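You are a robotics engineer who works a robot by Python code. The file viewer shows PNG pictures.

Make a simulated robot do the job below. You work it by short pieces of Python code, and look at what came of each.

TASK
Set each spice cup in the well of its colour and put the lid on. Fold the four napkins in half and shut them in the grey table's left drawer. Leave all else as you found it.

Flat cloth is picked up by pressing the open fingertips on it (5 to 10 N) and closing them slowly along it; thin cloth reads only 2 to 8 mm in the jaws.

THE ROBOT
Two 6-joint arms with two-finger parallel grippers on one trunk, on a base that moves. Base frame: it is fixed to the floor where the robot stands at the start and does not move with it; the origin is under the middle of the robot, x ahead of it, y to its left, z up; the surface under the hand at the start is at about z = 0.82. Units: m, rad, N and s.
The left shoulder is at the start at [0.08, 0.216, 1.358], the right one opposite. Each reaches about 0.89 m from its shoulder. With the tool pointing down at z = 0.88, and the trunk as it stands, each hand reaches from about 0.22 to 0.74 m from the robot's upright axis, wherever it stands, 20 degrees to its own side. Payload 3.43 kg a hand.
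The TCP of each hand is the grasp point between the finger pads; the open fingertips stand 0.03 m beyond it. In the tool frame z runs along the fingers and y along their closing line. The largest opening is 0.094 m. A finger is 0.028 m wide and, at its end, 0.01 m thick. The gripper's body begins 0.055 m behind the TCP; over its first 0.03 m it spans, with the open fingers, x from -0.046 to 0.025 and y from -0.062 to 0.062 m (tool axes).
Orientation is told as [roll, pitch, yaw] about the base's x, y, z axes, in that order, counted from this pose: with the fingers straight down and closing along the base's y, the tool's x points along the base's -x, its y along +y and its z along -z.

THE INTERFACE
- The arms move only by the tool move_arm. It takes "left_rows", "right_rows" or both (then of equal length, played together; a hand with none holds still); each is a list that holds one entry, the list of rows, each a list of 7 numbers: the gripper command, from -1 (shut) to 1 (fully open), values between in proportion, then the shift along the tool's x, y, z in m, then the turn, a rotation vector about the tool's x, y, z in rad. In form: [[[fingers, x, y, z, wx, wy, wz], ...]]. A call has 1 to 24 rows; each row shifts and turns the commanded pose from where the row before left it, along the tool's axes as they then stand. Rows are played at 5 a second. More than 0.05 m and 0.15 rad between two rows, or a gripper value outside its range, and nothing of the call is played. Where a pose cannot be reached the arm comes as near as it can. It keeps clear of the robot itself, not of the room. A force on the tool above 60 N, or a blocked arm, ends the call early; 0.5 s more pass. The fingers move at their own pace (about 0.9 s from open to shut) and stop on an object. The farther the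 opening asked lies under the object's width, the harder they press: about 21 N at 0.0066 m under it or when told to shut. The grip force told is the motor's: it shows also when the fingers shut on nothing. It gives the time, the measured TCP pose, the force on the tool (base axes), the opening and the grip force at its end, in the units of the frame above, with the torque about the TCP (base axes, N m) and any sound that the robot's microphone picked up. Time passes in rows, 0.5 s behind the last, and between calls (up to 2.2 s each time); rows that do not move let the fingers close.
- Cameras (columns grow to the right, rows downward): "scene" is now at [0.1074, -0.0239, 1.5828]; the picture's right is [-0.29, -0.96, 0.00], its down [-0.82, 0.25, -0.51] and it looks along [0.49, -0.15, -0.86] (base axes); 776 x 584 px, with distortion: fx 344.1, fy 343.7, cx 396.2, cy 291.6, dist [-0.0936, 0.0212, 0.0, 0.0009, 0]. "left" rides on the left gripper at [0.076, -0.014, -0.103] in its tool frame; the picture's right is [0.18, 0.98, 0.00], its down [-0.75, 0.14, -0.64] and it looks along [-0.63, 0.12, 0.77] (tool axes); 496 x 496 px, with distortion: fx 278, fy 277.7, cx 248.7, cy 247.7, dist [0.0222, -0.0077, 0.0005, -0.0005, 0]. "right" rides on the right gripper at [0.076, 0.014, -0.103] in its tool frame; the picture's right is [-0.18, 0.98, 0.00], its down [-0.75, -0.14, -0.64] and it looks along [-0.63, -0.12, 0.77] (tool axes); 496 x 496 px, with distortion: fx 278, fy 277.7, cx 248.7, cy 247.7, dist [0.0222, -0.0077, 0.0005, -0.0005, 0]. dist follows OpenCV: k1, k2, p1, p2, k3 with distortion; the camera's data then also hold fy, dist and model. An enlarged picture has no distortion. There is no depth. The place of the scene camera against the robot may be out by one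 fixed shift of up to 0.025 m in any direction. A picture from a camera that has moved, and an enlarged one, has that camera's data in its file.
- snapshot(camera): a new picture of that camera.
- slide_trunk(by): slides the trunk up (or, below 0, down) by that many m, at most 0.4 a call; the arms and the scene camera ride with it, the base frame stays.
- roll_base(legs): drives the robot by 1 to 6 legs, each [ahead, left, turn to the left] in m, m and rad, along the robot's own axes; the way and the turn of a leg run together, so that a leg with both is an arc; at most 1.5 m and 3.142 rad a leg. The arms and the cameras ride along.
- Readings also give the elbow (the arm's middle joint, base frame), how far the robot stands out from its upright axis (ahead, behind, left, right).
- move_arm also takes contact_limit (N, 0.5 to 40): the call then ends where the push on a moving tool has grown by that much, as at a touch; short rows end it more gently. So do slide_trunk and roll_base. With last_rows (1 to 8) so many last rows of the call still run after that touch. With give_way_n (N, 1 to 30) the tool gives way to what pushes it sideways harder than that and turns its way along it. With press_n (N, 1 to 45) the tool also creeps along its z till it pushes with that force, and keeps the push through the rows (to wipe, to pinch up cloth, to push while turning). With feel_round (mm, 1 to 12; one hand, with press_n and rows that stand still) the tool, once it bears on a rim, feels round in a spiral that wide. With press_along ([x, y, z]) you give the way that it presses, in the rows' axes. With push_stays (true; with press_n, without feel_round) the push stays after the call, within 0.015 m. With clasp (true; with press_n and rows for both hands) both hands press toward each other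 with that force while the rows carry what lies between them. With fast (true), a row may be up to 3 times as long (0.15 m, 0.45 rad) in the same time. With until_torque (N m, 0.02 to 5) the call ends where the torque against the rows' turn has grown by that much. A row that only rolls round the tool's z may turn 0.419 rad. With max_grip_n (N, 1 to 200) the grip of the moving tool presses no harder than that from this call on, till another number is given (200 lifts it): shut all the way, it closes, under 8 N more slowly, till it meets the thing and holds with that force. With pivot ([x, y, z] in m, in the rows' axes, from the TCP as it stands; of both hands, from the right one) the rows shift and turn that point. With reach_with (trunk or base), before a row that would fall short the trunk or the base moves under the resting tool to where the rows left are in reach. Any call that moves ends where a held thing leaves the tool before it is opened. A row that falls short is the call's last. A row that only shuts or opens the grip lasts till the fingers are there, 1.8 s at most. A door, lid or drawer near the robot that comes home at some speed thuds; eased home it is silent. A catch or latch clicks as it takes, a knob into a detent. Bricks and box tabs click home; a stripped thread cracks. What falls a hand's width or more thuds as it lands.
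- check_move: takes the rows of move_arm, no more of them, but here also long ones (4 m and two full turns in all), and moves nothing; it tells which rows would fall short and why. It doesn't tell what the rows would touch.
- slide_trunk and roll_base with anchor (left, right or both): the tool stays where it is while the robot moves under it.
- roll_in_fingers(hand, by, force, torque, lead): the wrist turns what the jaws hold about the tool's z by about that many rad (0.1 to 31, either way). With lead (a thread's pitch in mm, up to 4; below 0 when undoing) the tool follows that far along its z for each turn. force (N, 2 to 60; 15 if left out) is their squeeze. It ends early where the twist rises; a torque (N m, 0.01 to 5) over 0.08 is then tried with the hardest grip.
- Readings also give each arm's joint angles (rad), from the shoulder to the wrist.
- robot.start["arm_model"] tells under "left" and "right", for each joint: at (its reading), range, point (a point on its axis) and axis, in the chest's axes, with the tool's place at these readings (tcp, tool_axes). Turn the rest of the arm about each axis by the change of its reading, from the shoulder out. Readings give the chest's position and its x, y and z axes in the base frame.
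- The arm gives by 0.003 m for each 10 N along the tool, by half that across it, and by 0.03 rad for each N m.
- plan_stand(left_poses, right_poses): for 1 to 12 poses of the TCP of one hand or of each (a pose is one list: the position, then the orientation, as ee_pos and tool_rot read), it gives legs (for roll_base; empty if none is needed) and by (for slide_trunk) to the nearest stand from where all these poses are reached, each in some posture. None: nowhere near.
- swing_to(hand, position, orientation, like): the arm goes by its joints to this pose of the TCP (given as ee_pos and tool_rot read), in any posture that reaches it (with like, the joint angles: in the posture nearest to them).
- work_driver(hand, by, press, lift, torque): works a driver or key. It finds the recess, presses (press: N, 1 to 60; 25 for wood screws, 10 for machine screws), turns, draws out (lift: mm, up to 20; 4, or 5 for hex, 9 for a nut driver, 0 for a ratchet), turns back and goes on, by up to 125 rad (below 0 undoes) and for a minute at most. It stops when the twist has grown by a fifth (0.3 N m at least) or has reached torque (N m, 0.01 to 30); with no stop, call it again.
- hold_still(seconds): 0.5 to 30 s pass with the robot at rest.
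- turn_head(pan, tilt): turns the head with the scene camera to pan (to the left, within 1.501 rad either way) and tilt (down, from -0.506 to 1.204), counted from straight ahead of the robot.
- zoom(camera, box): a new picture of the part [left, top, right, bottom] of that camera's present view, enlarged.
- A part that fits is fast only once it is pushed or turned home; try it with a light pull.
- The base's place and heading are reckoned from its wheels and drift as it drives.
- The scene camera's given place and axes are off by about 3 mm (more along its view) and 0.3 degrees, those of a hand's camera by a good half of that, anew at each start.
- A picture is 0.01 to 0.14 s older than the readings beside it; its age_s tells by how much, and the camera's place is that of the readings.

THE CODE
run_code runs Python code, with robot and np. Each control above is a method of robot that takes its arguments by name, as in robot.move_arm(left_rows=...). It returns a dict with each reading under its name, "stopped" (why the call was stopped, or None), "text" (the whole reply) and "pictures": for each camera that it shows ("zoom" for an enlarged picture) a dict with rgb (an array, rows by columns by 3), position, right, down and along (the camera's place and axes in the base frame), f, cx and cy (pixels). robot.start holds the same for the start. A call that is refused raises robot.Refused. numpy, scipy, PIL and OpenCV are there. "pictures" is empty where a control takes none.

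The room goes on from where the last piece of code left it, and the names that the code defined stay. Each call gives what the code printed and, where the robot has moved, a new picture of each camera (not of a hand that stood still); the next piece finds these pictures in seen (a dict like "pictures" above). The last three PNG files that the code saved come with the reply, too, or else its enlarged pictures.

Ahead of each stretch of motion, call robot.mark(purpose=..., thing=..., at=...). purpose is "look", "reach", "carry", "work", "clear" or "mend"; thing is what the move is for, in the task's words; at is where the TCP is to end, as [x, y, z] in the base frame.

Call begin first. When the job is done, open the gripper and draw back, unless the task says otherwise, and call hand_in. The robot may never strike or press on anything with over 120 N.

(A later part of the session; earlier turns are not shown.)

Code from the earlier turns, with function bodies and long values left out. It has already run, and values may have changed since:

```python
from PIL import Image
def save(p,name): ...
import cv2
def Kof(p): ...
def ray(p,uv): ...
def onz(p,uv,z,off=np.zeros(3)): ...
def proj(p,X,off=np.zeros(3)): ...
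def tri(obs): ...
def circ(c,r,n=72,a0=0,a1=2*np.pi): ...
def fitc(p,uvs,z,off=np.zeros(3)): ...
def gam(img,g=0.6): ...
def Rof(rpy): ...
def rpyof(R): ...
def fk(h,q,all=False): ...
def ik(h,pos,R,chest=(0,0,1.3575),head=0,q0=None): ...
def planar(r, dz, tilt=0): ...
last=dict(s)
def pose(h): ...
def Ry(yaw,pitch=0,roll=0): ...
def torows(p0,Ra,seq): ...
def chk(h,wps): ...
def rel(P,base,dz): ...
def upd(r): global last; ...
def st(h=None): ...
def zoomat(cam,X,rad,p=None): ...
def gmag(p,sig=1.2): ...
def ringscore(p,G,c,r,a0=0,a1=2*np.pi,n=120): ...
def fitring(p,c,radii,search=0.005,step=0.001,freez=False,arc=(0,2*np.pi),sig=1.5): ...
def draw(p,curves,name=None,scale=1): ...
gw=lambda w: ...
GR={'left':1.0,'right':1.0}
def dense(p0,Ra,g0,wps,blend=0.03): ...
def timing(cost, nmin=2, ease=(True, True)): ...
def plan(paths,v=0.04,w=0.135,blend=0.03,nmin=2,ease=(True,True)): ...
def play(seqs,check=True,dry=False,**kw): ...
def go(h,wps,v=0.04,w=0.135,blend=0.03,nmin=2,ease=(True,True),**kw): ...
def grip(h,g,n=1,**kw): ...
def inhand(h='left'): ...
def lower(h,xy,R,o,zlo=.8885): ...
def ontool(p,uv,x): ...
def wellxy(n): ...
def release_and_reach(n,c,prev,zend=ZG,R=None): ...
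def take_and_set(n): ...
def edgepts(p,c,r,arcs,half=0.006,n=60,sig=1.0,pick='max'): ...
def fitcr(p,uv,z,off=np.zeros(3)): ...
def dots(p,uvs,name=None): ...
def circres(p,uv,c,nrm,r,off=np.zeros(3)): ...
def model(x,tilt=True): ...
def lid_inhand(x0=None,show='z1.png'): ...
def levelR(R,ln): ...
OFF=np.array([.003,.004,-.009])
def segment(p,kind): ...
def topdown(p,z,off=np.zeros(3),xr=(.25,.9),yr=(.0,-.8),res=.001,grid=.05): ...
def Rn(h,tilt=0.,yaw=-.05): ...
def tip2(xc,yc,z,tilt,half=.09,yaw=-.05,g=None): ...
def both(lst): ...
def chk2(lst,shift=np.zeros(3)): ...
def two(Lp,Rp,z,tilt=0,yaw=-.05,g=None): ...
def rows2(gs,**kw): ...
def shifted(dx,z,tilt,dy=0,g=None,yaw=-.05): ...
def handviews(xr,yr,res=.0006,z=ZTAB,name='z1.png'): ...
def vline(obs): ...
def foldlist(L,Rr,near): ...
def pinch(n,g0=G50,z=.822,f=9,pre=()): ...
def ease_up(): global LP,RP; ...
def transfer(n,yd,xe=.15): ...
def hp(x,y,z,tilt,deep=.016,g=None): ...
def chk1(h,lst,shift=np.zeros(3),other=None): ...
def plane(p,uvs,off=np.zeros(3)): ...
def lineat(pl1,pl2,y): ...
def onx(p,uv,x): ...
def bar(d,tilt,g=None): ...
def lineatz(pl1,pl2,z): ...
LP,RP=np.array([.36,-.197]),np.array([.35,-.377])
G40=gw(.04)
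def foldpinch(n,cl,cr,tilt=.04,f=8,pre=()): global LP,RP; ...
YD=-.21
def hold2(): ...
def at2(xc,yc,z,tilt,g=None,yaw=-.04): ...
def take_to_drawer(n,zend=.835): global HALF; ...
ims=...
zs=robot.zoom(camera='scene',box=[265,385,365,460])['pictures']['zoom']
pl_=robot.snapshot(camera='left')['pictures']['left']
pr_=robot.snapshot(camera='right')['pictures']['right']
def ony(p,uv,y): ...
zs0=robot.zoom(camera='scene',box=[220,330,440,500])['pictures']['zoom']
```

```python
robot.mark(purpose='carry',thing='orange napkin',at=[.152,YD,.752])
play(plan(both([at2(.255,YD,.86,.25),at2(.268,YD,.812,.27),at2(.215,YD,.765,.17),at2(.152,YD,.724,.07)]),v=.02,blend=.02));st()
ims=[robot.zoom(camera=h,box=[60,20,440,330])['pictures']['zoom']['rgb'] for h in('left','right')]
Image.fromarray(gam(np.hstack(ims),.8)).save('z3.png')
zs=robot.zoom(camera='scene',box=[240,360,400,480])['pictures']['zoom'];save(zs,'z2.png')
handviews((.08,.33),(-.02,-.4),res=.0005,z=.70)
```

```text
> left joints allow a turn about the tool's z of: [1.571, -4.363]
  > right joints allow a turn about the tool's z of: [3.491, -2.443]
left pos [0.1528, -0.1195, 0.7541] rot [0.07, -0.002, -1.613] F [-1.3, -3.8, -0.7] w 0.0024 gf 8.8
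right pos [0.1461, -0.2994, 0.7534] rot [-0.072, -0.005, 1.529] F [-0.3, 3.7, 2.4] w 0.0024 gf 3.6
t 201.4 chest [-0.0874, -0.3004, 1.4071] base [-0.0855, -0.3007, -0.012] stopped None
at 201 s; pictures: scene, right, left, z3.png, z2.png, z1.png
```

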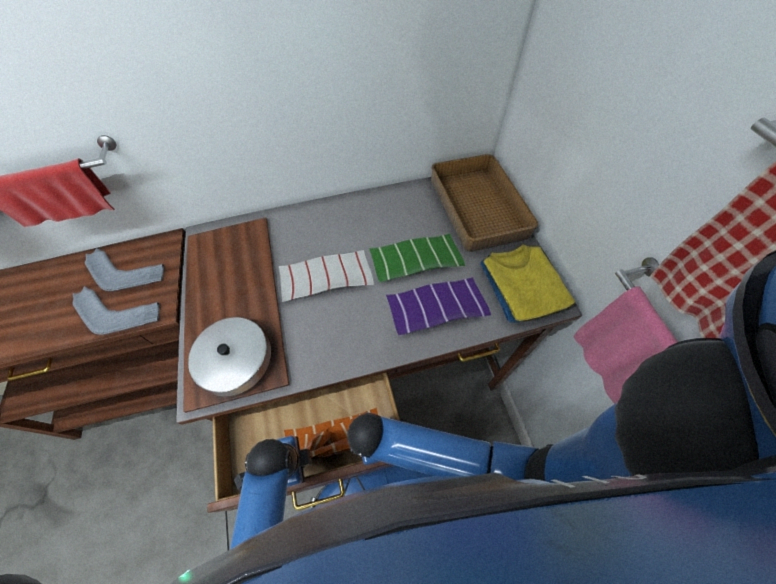

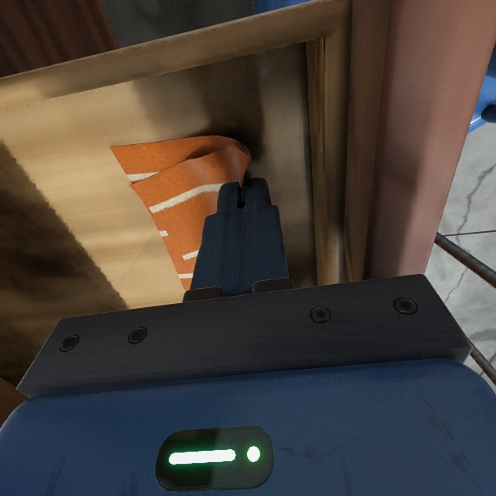

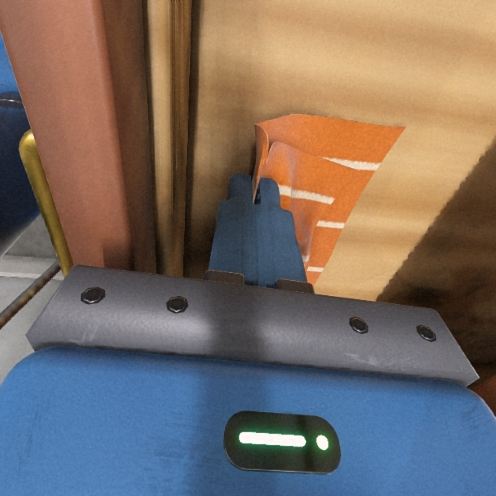

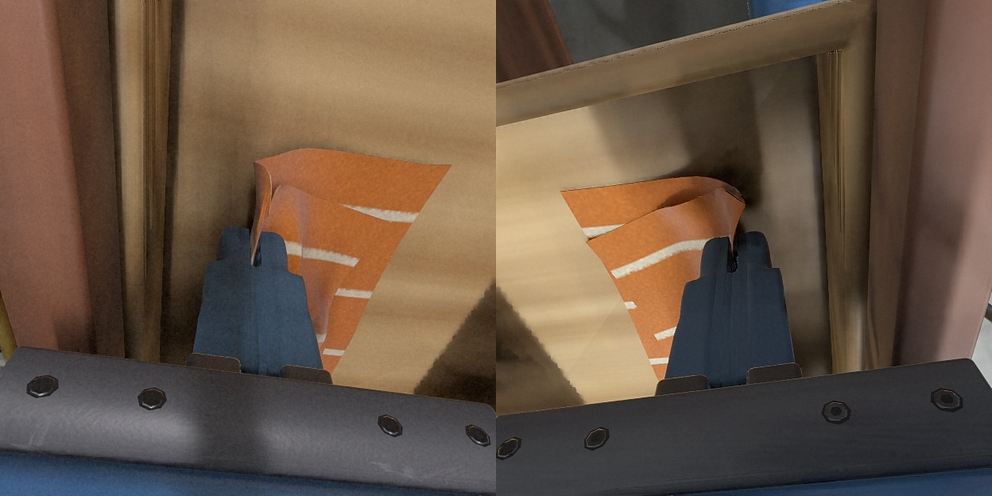

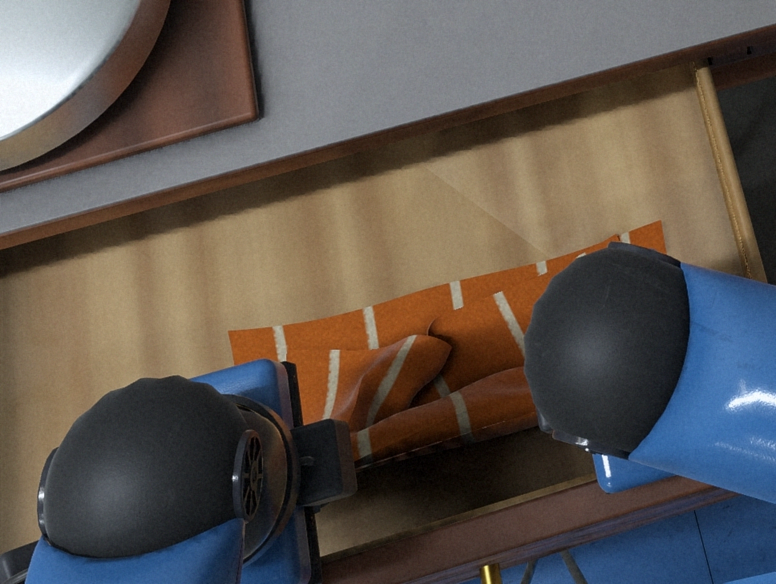

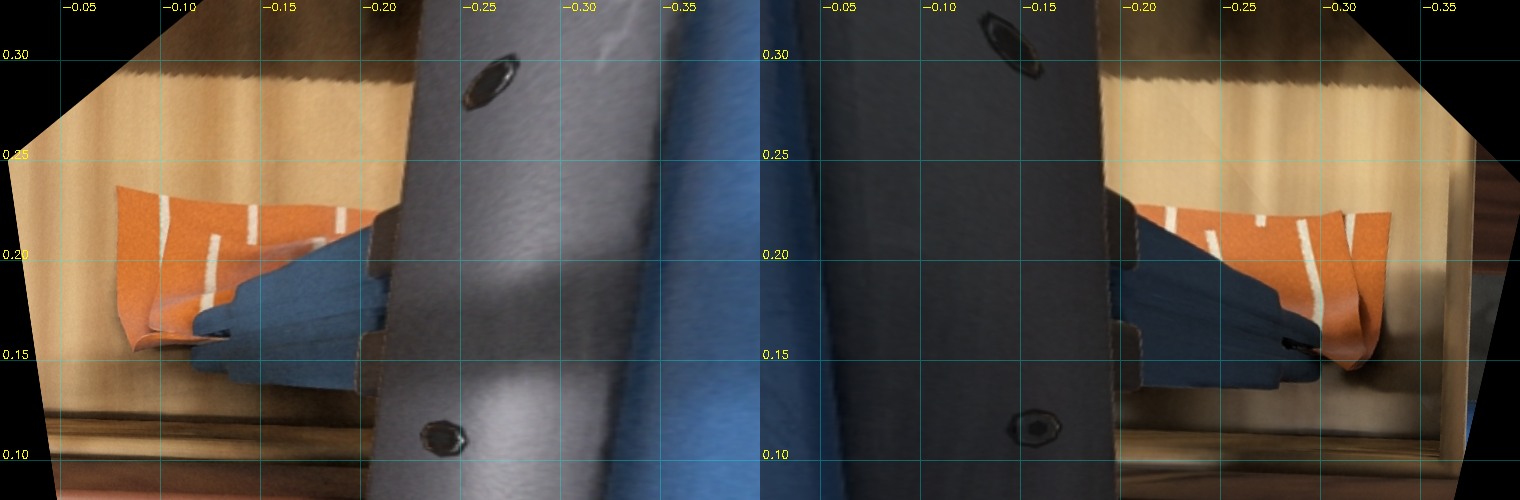

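```python
robot.mark(purpose='clear',thing='orange napkin',at=[.17,YD,.80])
rows2([gw(.032)]);st()
play(plan(both([at2(.152,YD,.755,.07,gw(.032)),at2(.175,YD,.785,.05,gw(.032))]),v=.025,blend=.015));st()
ims=[robot.zoom(camera=h,box=[60,0,440,330])['pictures']['zoom']['rgb'] for h in('left','right')]
Image.fromarray(gam(np.hstack(ims),.8)).save('z3.png')
zs=robot.zoom(camera='scene',box=[240,360,400,480])['pictures']['zoom'];save(zs,'z2.png')
handviews((.08,.33),(-.02,-.4),res=.0005,z=.70)
```

```text
left pos [0.1525, -0.1194, 0.7544] rot [0.07, -0.002, -1.613] F [-1.3, -0.9, -0.6] w 0.0326 gf 0.0
right pos [0.146, -0.2995, 0.7536] rot [-0.068, 0.004, 1.529] F [-1.3, 0.7, 1.5] w 0.0323 gf 0.1
t 202.1 chest [-0.0874, -0.3005, 1.4071] base [-0.0856, -0.3007, -0.012] stopped None
  > left joints allow a turn about the tool's z of: [1.571, -4.363]
  > right joints allow a turn about the tool's z of: [3.491, -2.269]
left pos [0.1776, -0.1205, 0.8153] rot [0.051, 0.003, -1.606] F [-1.5, -1.2, -1.3] w 0.0326 gf 0.1
right pos [0.1697, -0.3, 0.8156] rot [-0.054, -0.005, 1.529] F [-0.8, 0.1, 0.5] w 0.0323 gf 0.0
t 203.7 chest [-0.0875, -0.3004, 1.4071] base [-0.0855, -0.3007, -0.012] stopped None
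at 204 s; pictures: scene, right, left, z3.png, z2.png, z1.png
```

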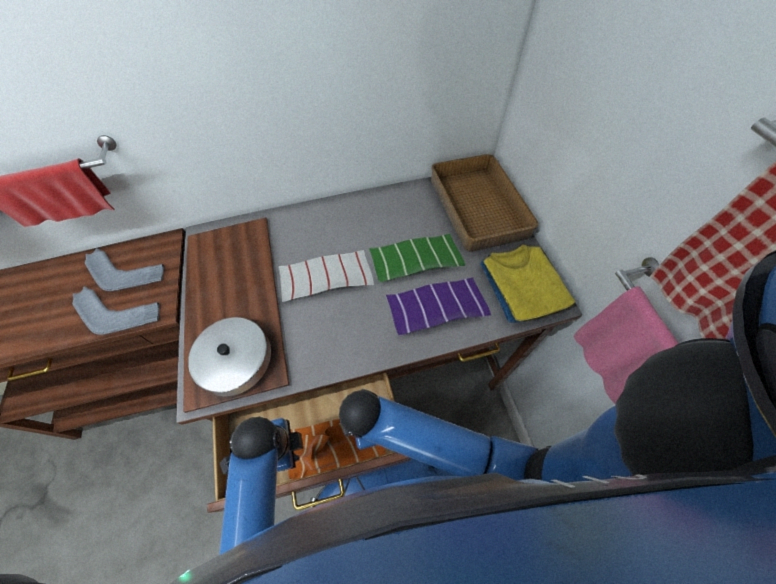

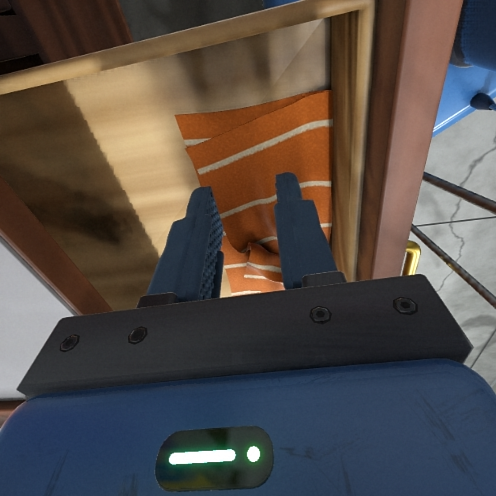

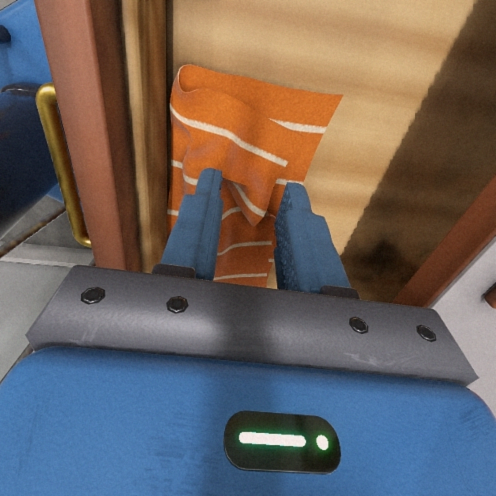

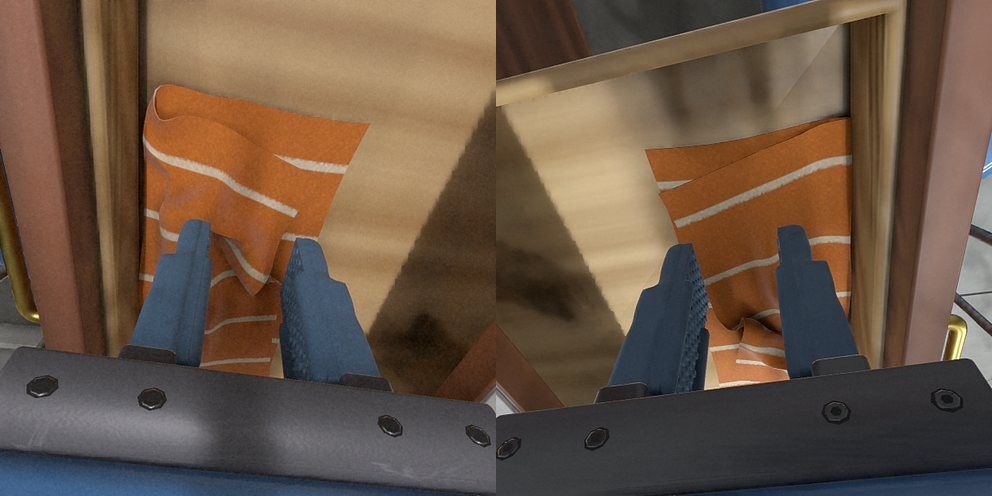

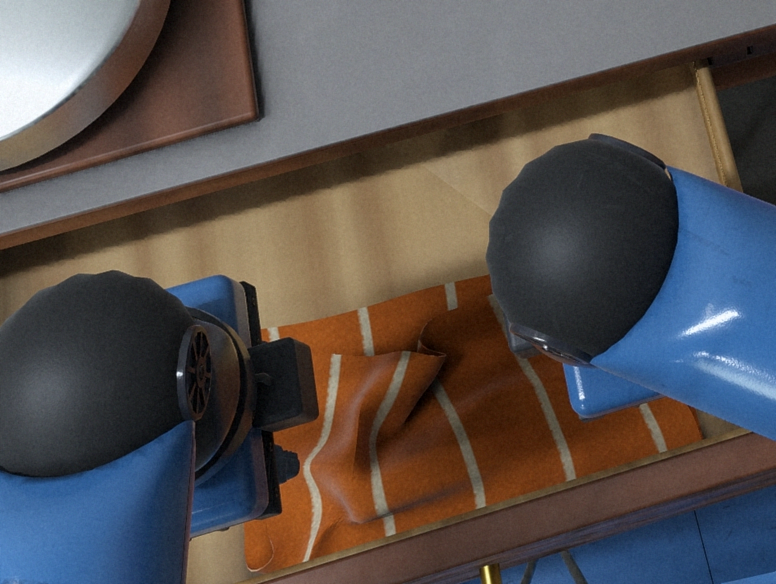

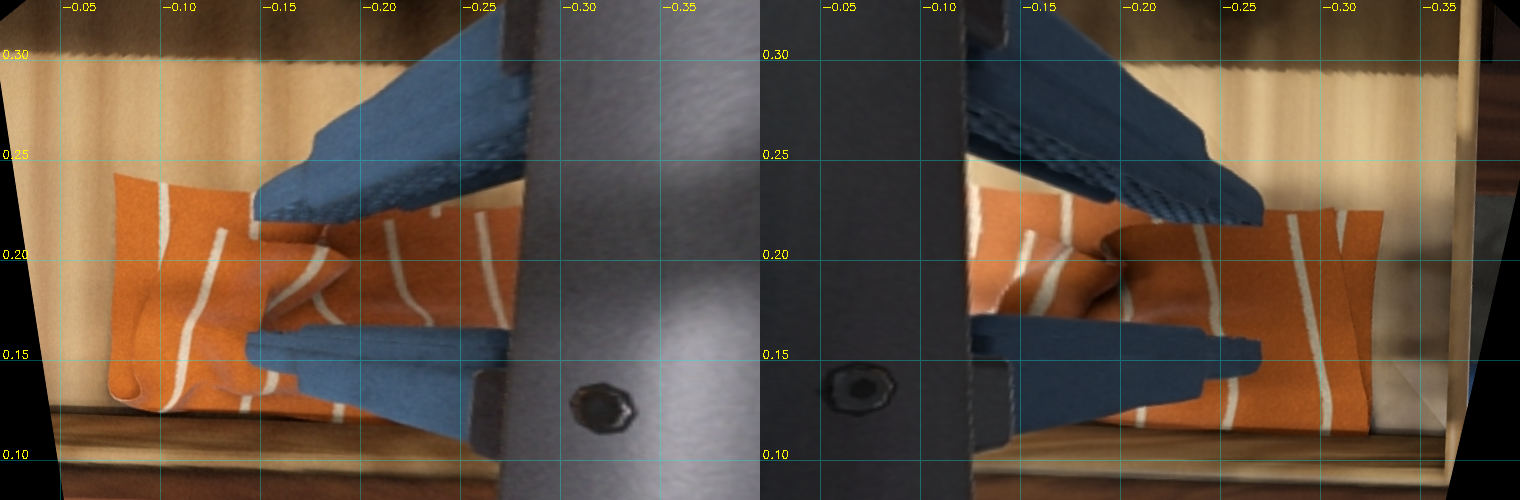

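```python
robot.mark(purpose='mend',thing='orange napkin',at=[.204,-.207,.72])
SL,SR=np.array([.201,-.128]),np.array([.204,-.283])
play(plan(both([two(SL,SR,.735,0,-.04,-1),two(SL,SR,.708,0,-.04,-1)]),v=.025,blend=.01));st()
rows2([-1.]*8,press_n=4.5);st()
handviews((.08,.33),(-.02,-.4),res=.0005,z=last['left_ee_pos'][2]-.032)
```

```text
> left joints allow a turn about the tool's z of: [1.571, -4.363]
  > right joints allow a turn about the tool's z of: [3.665, -2.269]
left pos [0.201, -0.1282, 0.7374] rot [-0.004, 0.002, -1.613] F [-0.9, -0.4, 0.2] w 0.0 gf 16.5
right pos [0.2043, -0.2826, 0.7378] rot [0.0, 0.004, 1.538] F [-1.9, 0.9, 1.3] w 0.0 gf 15.2
t 205.4 chest [-0.0873, -0.3002, 1.4071] base [-0.0856, -0.3007, -0.012] stopped None
left pos [0.2009, -0.1281, 0.7262] rot [-0.004, 0.002, -1.613] F [-1.9, 1.0, -0.4] w 0.0 gf 16.6
right pos [0.2039, -0.2825, 0.7304] rot [0.0, 0.004, 1.538] F [-2.0, 1.7, 1.7] w 0.0 gf 14.3
t 207.3 chest [-0.0873, -0.3005, 1.4071] base [-0.0856, -0.3007, -0.012] stopped None
at 207 s; pictures: scene, right, left, z1.png
```

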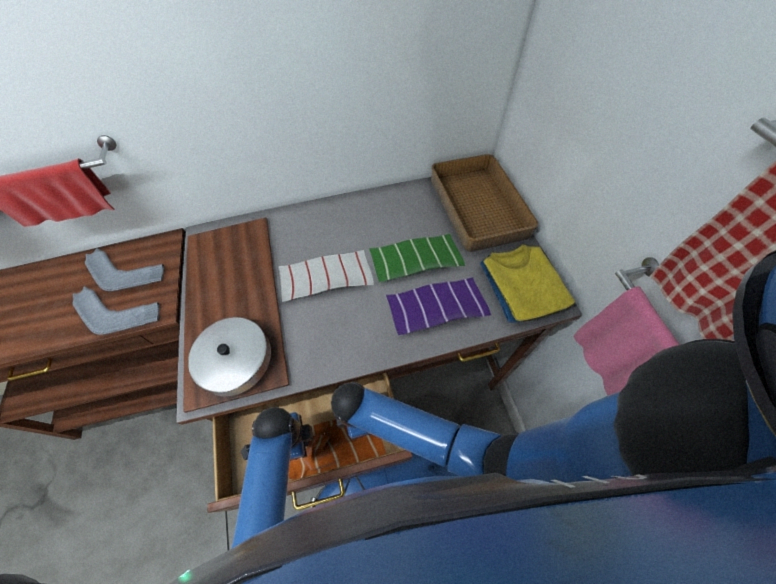

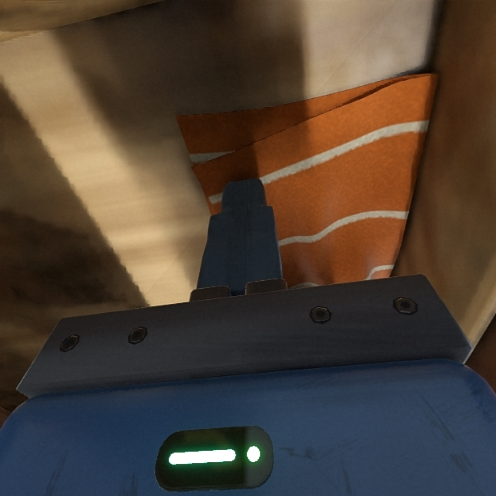

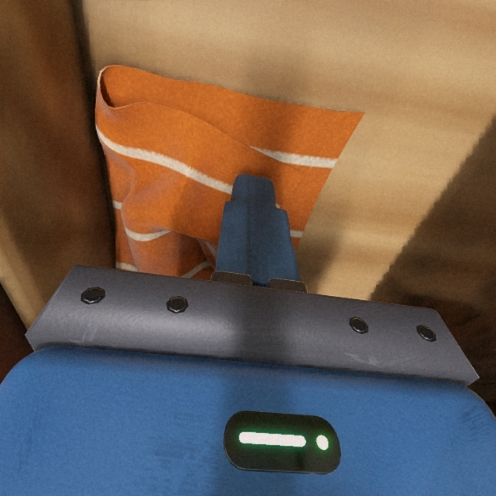

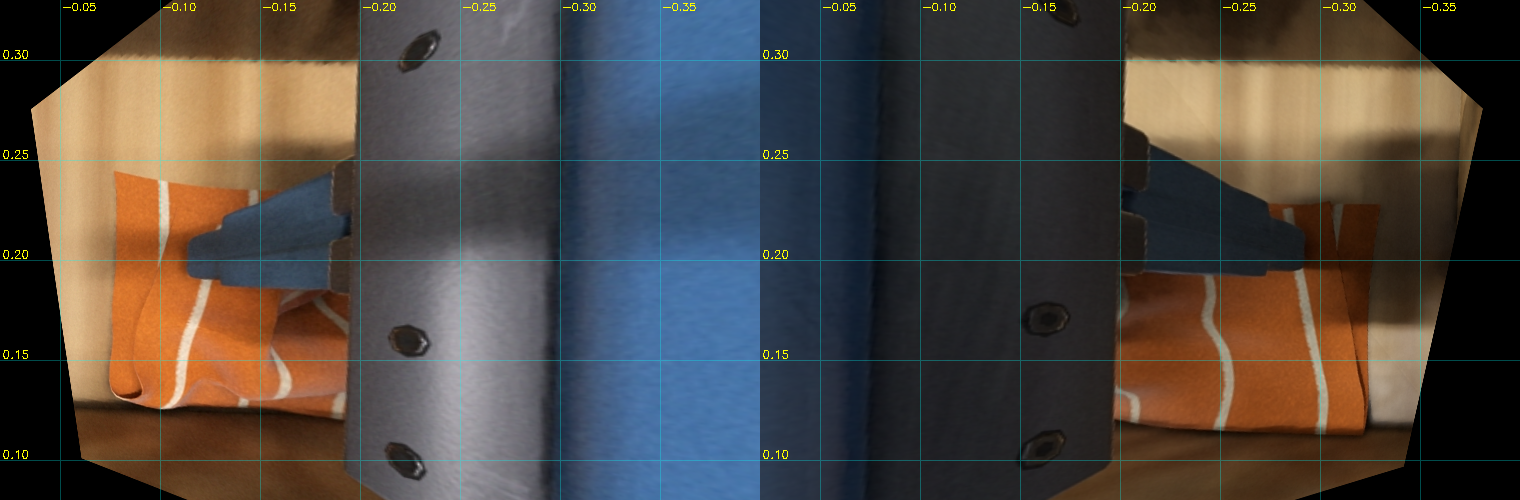

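```python
robot.mark(purpose='mend',thing='orange napkin',at=[.21,-.207,.722])
r=upd(robot.move_arm(left_rows=[[[-1,0,0,.002,0,0,0]]+[[-1,0,0,0,0,0,0]]*5],right_rows=[[[-1,0,0,.006,0,0,0]]+[[-1,0,0,0,0,0,0]]*5],press_n=6));st()
assert last['left_wrist_force'][2]>3 and last['right_wrist_force'][2]>3
dl=pose('left')[1].T@np.array([.017,.029,0])/6;dr=pose('right')[1].T@np.array([0,-.027,0])/6
r=upd(robot.move_arm(left_rows=[[[-1,*map(float,dl),0,0,0]]*6],right_rows=[[[-1,*map(float,dr),0,0,0]]*6],press_n=5));st()
ZD=last['left_ee_pos'][2]-.032
handviews((.08,.33),(-.02,-.4),res=.0005,z=ZD)
zs=robot.zoom(camera='scene',box=[240,360,400,480])['pictures']['zoom'];save(zs,'z2.png')
```

```text
left pos [0.2009, -0.128, 0.7141] rot [-0.004, 0.002, -1.613] F [-2.4, 0.1, 6.6] w 0.0 gf 16.3
right pos [0.2036, -0.2829, 0.7226] rot [0.0, 0.004, 1.538] F [0.6, 0.2, 0.8] w 0.0 gf 14.4
t 208.7 chest [-0.0877, -0.3006, 1.4073] base [-0.0855, -0.3007, -0.012] stopped None
Traceback (most recent call last):
  File "code76", line 3, in <module>
    assert last['left_wrist_force'][2]>3 and last['right_wrist_force'][2]>3
           ^^^^^^^^^^^^^^^^^^^^^^^^^^^^^^^^^^^^^^^^^^^^^^^^^^^^^^^^^^^^^^^^
AssertionError
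at 209 s; pictures: scene, right, left
```

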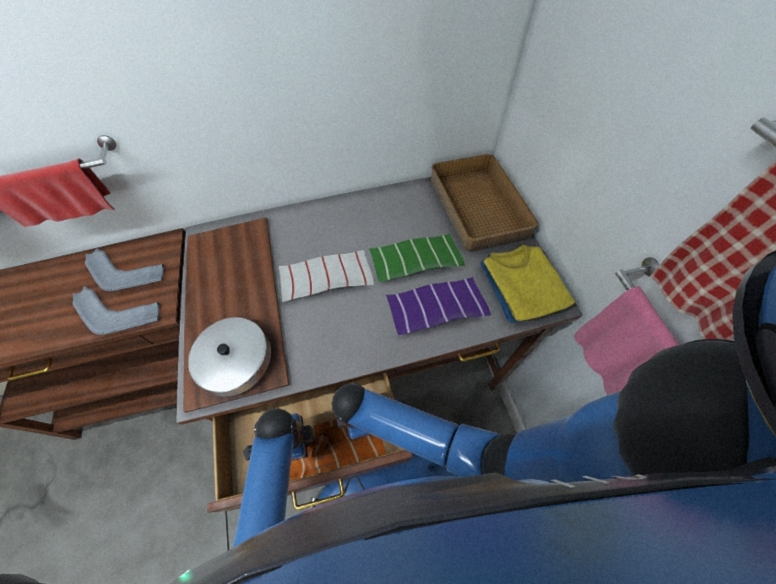

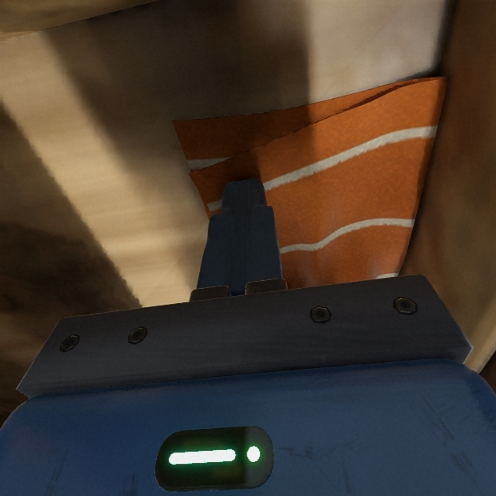

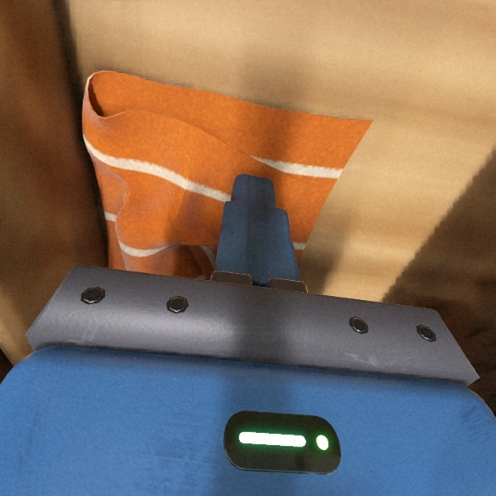

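```python
r=upd(robot.move_arm(right_rows=[[[-1,0,0,.005,0,0,0],[-1,0,0,.0045,0,0,0]]+[[-1,0,0,0,0,0,0]]*3],press_n=6));st()
assert last['left_wrist_force'][2]>3 and last['right_ee_pos'][2]<.7165
dl=pose('left')[1].T@np.array([.017,.029,0])/6;dr=pose('right')[1].T@np.array([0,-.027,0])/6
r=upd(robot.move_arm(left_rows=[[[-1,*map(float,dl),0,0,0]]*6],right_rows=[[[-1,*map(float,dr),0,0,0]]*6],press_n=5));st()
ZD=.683
handviews((.08,.33),(-.02,-.4),res=.0005,z=ZD)
zs=robot.zoom(camera='scene',box=[240,360,400,480])['pictures']['zoom'];save(zs,'z2.png')
```

```text
left pos [0.2008, -0.128, 0.7141] rot [-0.002, 0.002, -1.613] F [-1.7, 0.2, 5.6] w 0.0 gf 17.1
right pos [0.2036, -0.2821, 0.7137] rot [-0.002, 0.002, 1.538] F [-0.8, 0.9, 6.8] w 0.0 gf 14.5
t 209.9 chest [-0.0884, -0.3007, 1.4073] base [-0.0855, -0.3007, -0.012] stopped None
left pos [0.2173, -0.1006, 0.7143] rot [-0.004, 0.0, -1.613] F [-3.2, -2.4, 5.6] w 0.0 gf 16.1
right pos [0.2039, -0.3085, 0.7139] rot [-0.002, -0.002, 1.538] F [-0.7, 3.9, 4.7] w 0.0 gf 14.8
t 211.6 chest [-0.0883, -0.3008, 1.4071] base [-0.0856, -0.3007, -0.012] stopped None
at 212 s; pictures: scene, right, left, z1.png, z2.png
```

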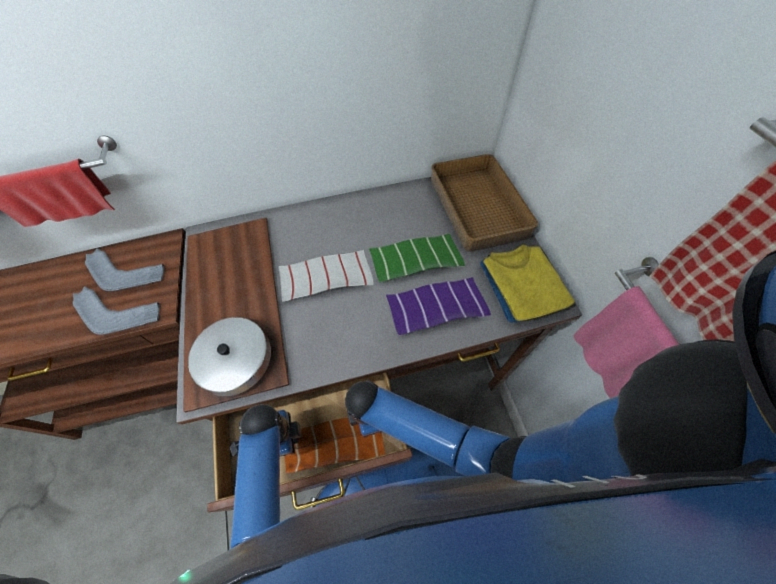

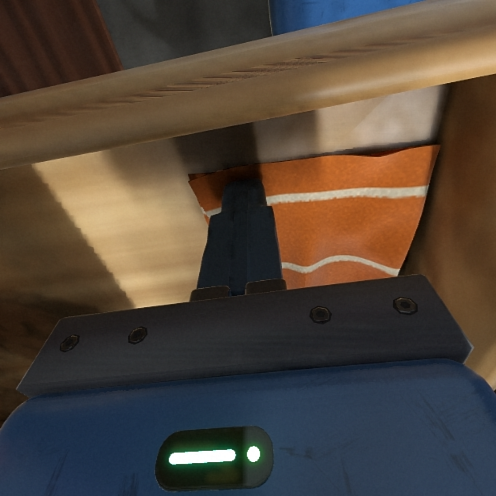

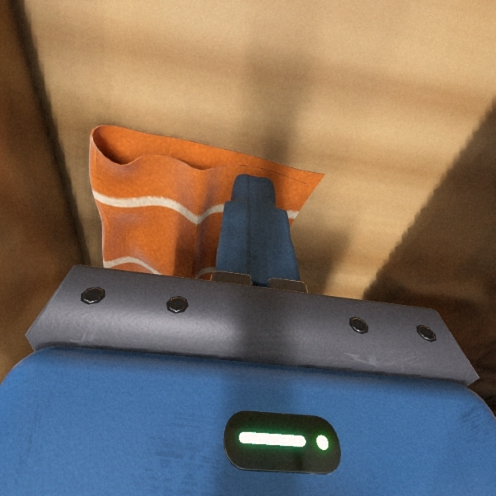

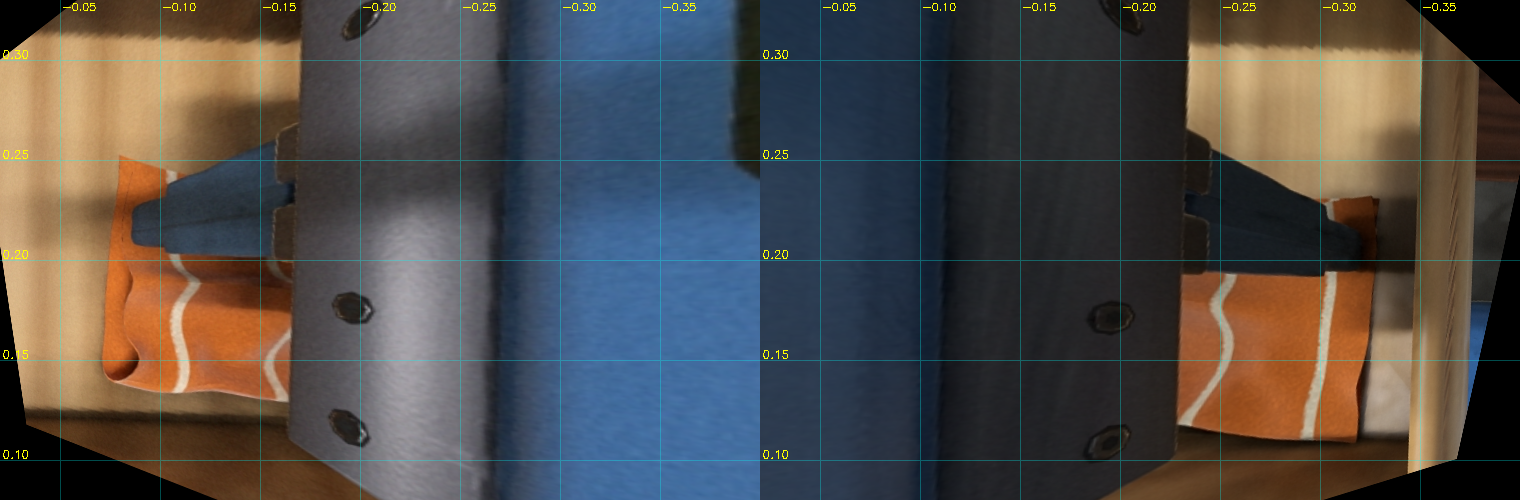

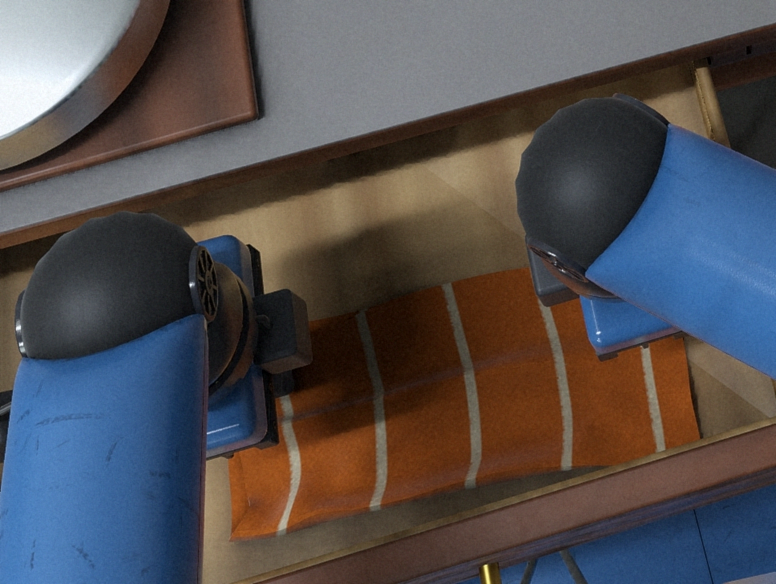

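```python
WL,WR_=np.array([.544,-.203]),np.array([.529,-.383])
a,b=hold2()
up1=two(a[:2]-[.003,0],b[:2]-[.003,0],.76,0,-.04,-1)
up2=two([.24,-.125],[.23,-.315],.868,.05,-.05,gw(.03))
T=two(WL+[.008,0],WR_+[.008,0],.856,.04,-.06,G40)
print(chk2([up1,up2,T,two(WL+[.032,0],WR_+[.032,0],.818,.04),two(WL+[.02,0],WR_+[.02,0],.90,.22),two(WL,WR_,.96,.45),at2(.33,-.24,.96,.5),at2(.255,YD,.94,.45),at2(.255,YD,.87,.3),at2(.268,YD,.8,.27),at2(.16,YD,.722,.07)]))
```

```text
every row is in reach
at 212 s; pictures: scene
```

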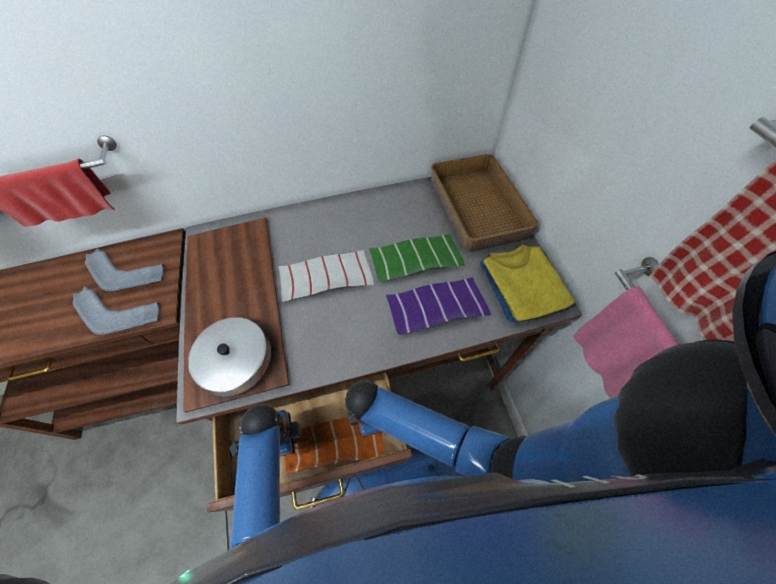

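```python
robot.mark(purpose='reach',thing='white napkin',at=[.55,-.293,.852])
up2=two([.235,-.15],[.228,-.335],.868,.05,-.05,gw(.03))
play(plan(both([up1,up2,T]),v=.04,blend=.03));st()
handviews((.45,.71),(-.1,-.47),res=.0005)
zs=robot.zoom(camera='scene',box=[240,360,400,480])['pictures']['zoom'];save(zs,'z2.png')
```

```text
> left joints allow a turn about the tool's z of: [1.571, -4.363]
  > right joints allow a turn about the tool's z of: [4.189, -1.745]
left pos [0.5506, -0.2015, 0.8841] rot [0.044, -0.002, -1.627] F [-1.9, -0.2, -1.1] w 0.0394 gf 0.0
right pos [0.5359, -0.3846, 0.8829] rot [-0.031, 0.005, 1.506] F [-1.1, -2.0, 1.9] w 0.0401 gf 0.1
t 215.3 chest [-0.0874, -0.3004, 1.4071] base [-0.0856, -0.3007, -0.012] stopped None
at 215 s; pictures: scene, right, left, z1.png, z2.png
```

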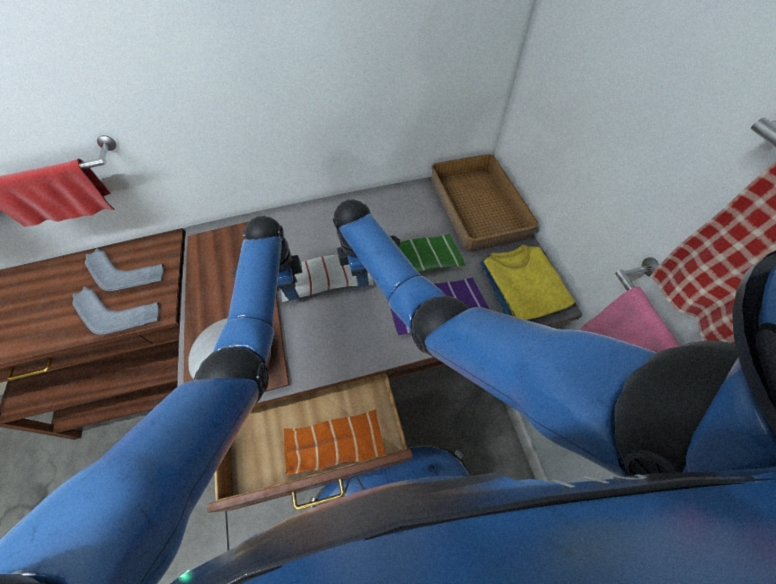

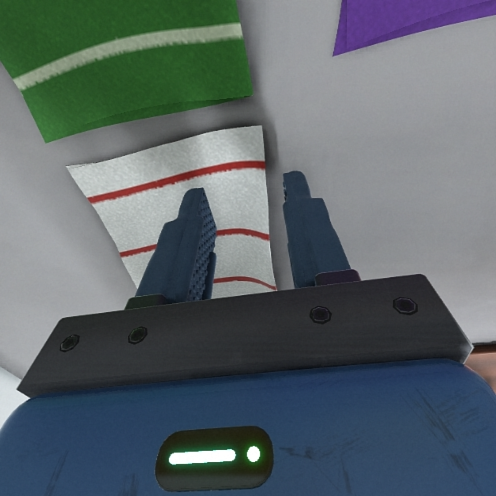

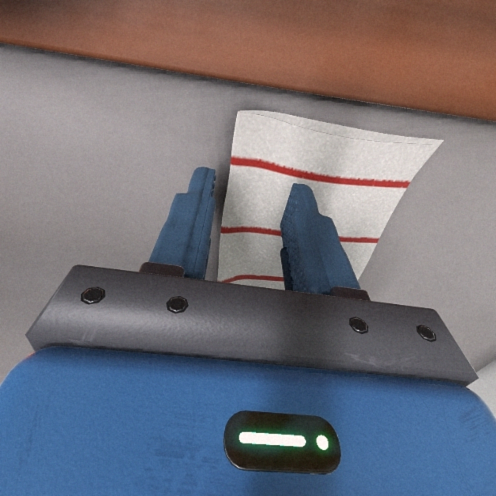

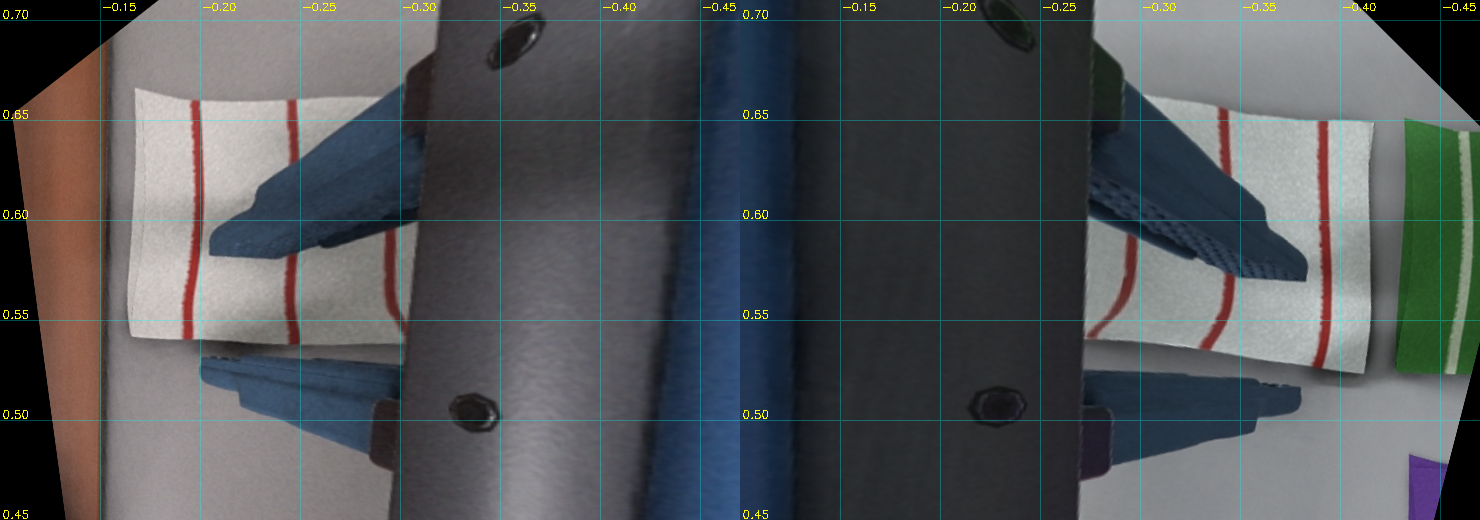

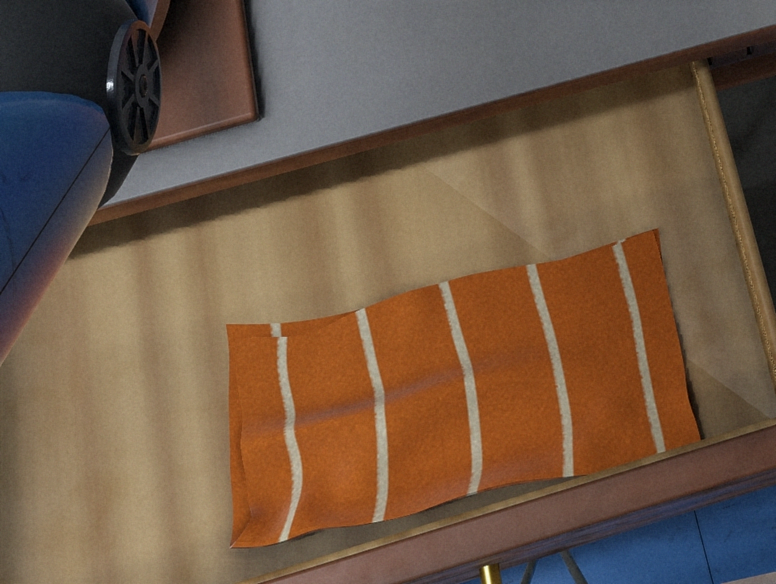

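```python
def foldpinch(n,cl,cr,tilt=.04,f=7,pre=(),k=.56):
    global LP,RP
    LP,RP=np.array(cl)+[.013,0],np.array(cr)+[.013,0]
    robot.mark(purpose='reach',thing=n+' napkin',at=[*map(float,(LP+RP)/2),.852])
    play(plan(both(list(pre)+[two(LP,RP,.836,tilt,g=G40),two(LP,RP,.823,tilt,g=G40)]),v=.03))
    rows={}
    ws=[.04]*4+list(np.linspace(.04,.008,8)[1:])+[0,0]
    for h in('left','right'):
        R=pose(h)[1];d=R.T@np.array([1,-.05,0]);rw=[];w0=.04
        for i,w in enumerate(ws):
            sh=k*(w0-w) if w>0 else 0;w0=w
            if i==3: sh=.0015
            rw.append([float(gw(w)),*map(float,d*sh),0,0,0])
        rows[h+'_rows']=[rw];GR[h]=-1
    r=upd(robot.move_arm(**rows,press_n=f));st()
    ims=[robot.zoom(camera=h,box=[30,80,470,330])['pictures']['zoom']['rgb'] for h in('left','right')]
    Image.fromarray(np.hstack(ims)).save('z3.png')
foldpinch('white',(.540,-.203),(.528,-.383))
save(robot.zoom(camera='scene',box=[270,230,390,320])['pictures']['zoom'],'z2.png')
```

```text
> left joints allow a turn about the tool's z of: [1.571, -4.363]
  > right joints allow a turn about the tool's z of: [4.189, -1.745]
left pos [0.5709, -0.2051, 0.852] rot [0.038, 0.002, -1.625] F [-2.4, -2.8, 6.9] w 0.002 gf 20.9
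right pos [0.5584, -0.383, 0.8513] rot [-0.04, -0.002, 1.517] F [-4.8, 2.8, 6.7] w 0.0109 gf 21.0
t 219.9 chest [-0.0901, -0.3005, 1.4072] base [-0.0856, -0.3007, -0.012] stopped None
at 220 s; pictures: scene, right, left, z3.png, z2.png
```

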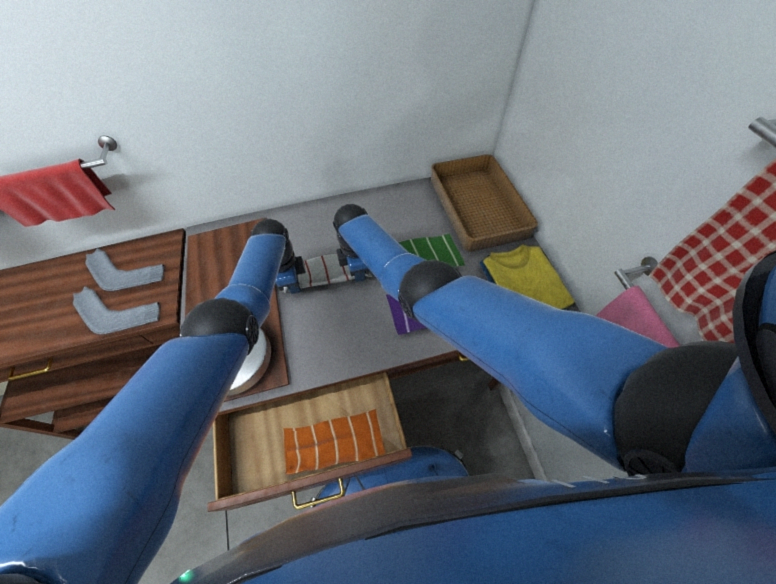

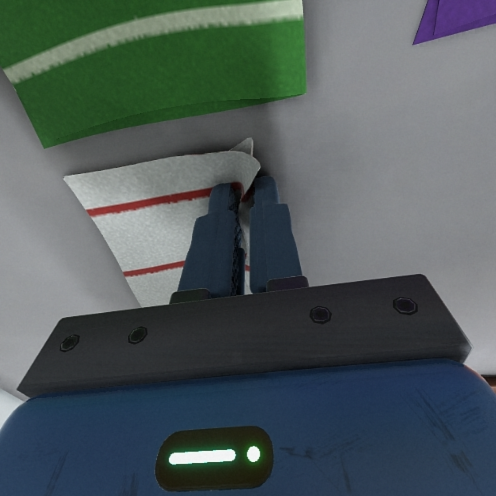

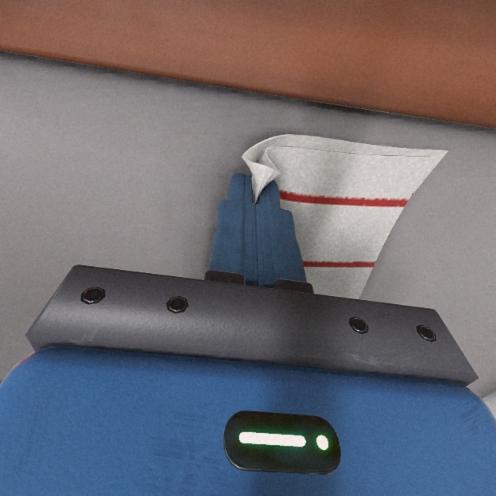

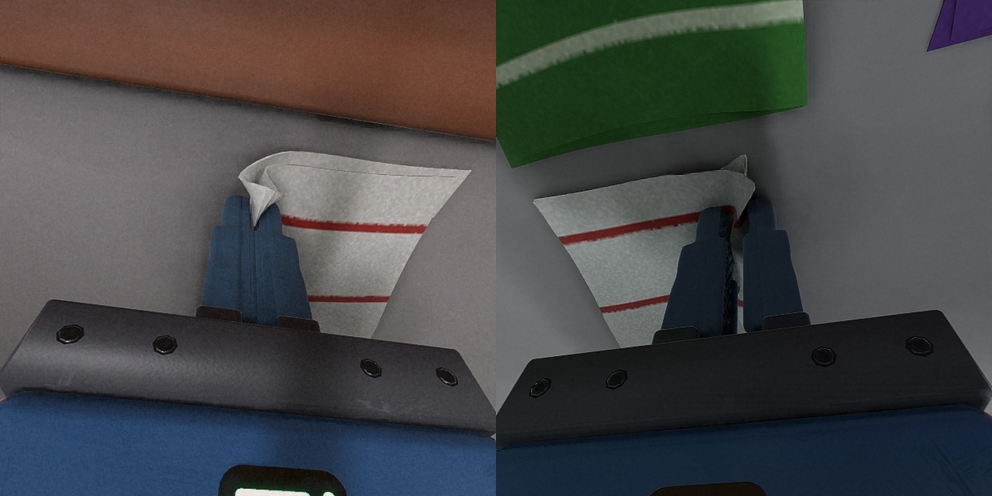

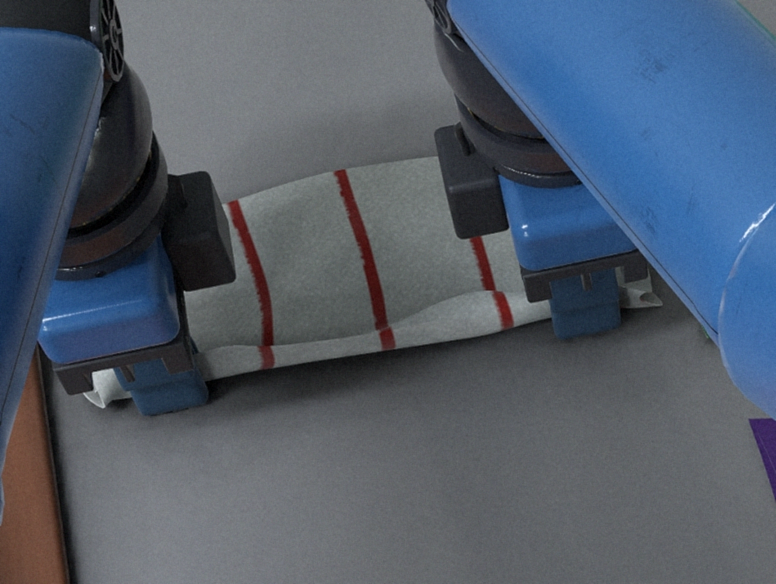

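```python
def lay(zs=0.,xe=.168):
    return [at2(.25,YD,.865,.3),at2(.265,YD,.79+zs,.27),at2(.222,YD,.752+zs,.17),at2(xe,YD,.722+zs,.07)]
def looks():
    handviews((.08,.33),(-.02,-.4),res=.0005,z=.69)
    save(robot.zoom(camera='scene',box=[240,360,400,480])['pictures']['zoom'],'z2.png')
robot.mark(purpose='carry',thing='white napkin',at=[.168,YD,.752])
a,b=hold2();HALF=np.linalg.norm((a-b)[:2])/2;c=(a+b)/2;yw=np.arctan2(-(a-b)[0],(a-b)[1]);print(HALF,c,yw)
def two_(dx,dy,z,tilt): return two(a[:2]+[dx,dy],b[:2]+[dx,dy],z,tilt)
lst=[two_(0,0,.845,.07),two_(0,0,.91,.25),two_(-.03,0,.958,.42),at2(.34,-.285,.958,.48),at2(.245,YD,.945,.45),at2(.25,YD,.865,.3)]
play(plan(both(lst),v=.03,blend=.03));st()
ims=[robot.zoom(camera=h,box=[130,30,370,270])['pictures']['zoom']['rgb'] for h in('left','right')]
Image.fromarray(np.hstack(ims)).save('z3.png')
```

```text
0.08916859054184903 [ 0.5658 -0.2941  0.8217] -0.06981293995298517
  > left joints allow a turn about the tool's z of: [1.571, -4.363]
  > right joints allow a turn about the tool's z of: [3.665, -2.269]
left pos [0.2447, -0.1201, 0.8896] rot [0.3, 0.004, -1.613] F [-1.4, -1.9, -0.3] w 0.002 gf 20.6
right pos [0.2377, -0.3007, 0.889] rot [-0.305, 0.003, 1.534] F [-0.1, -0.5, 1.8] w 0.0082 gf 16.5
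t 224.3 chest [-0.0876, -0.3003, 1.4072] base [-0.0856, -0.3008, -0.012] stopped None
at 225 s; pictures: scene, right, left, z3.png
```

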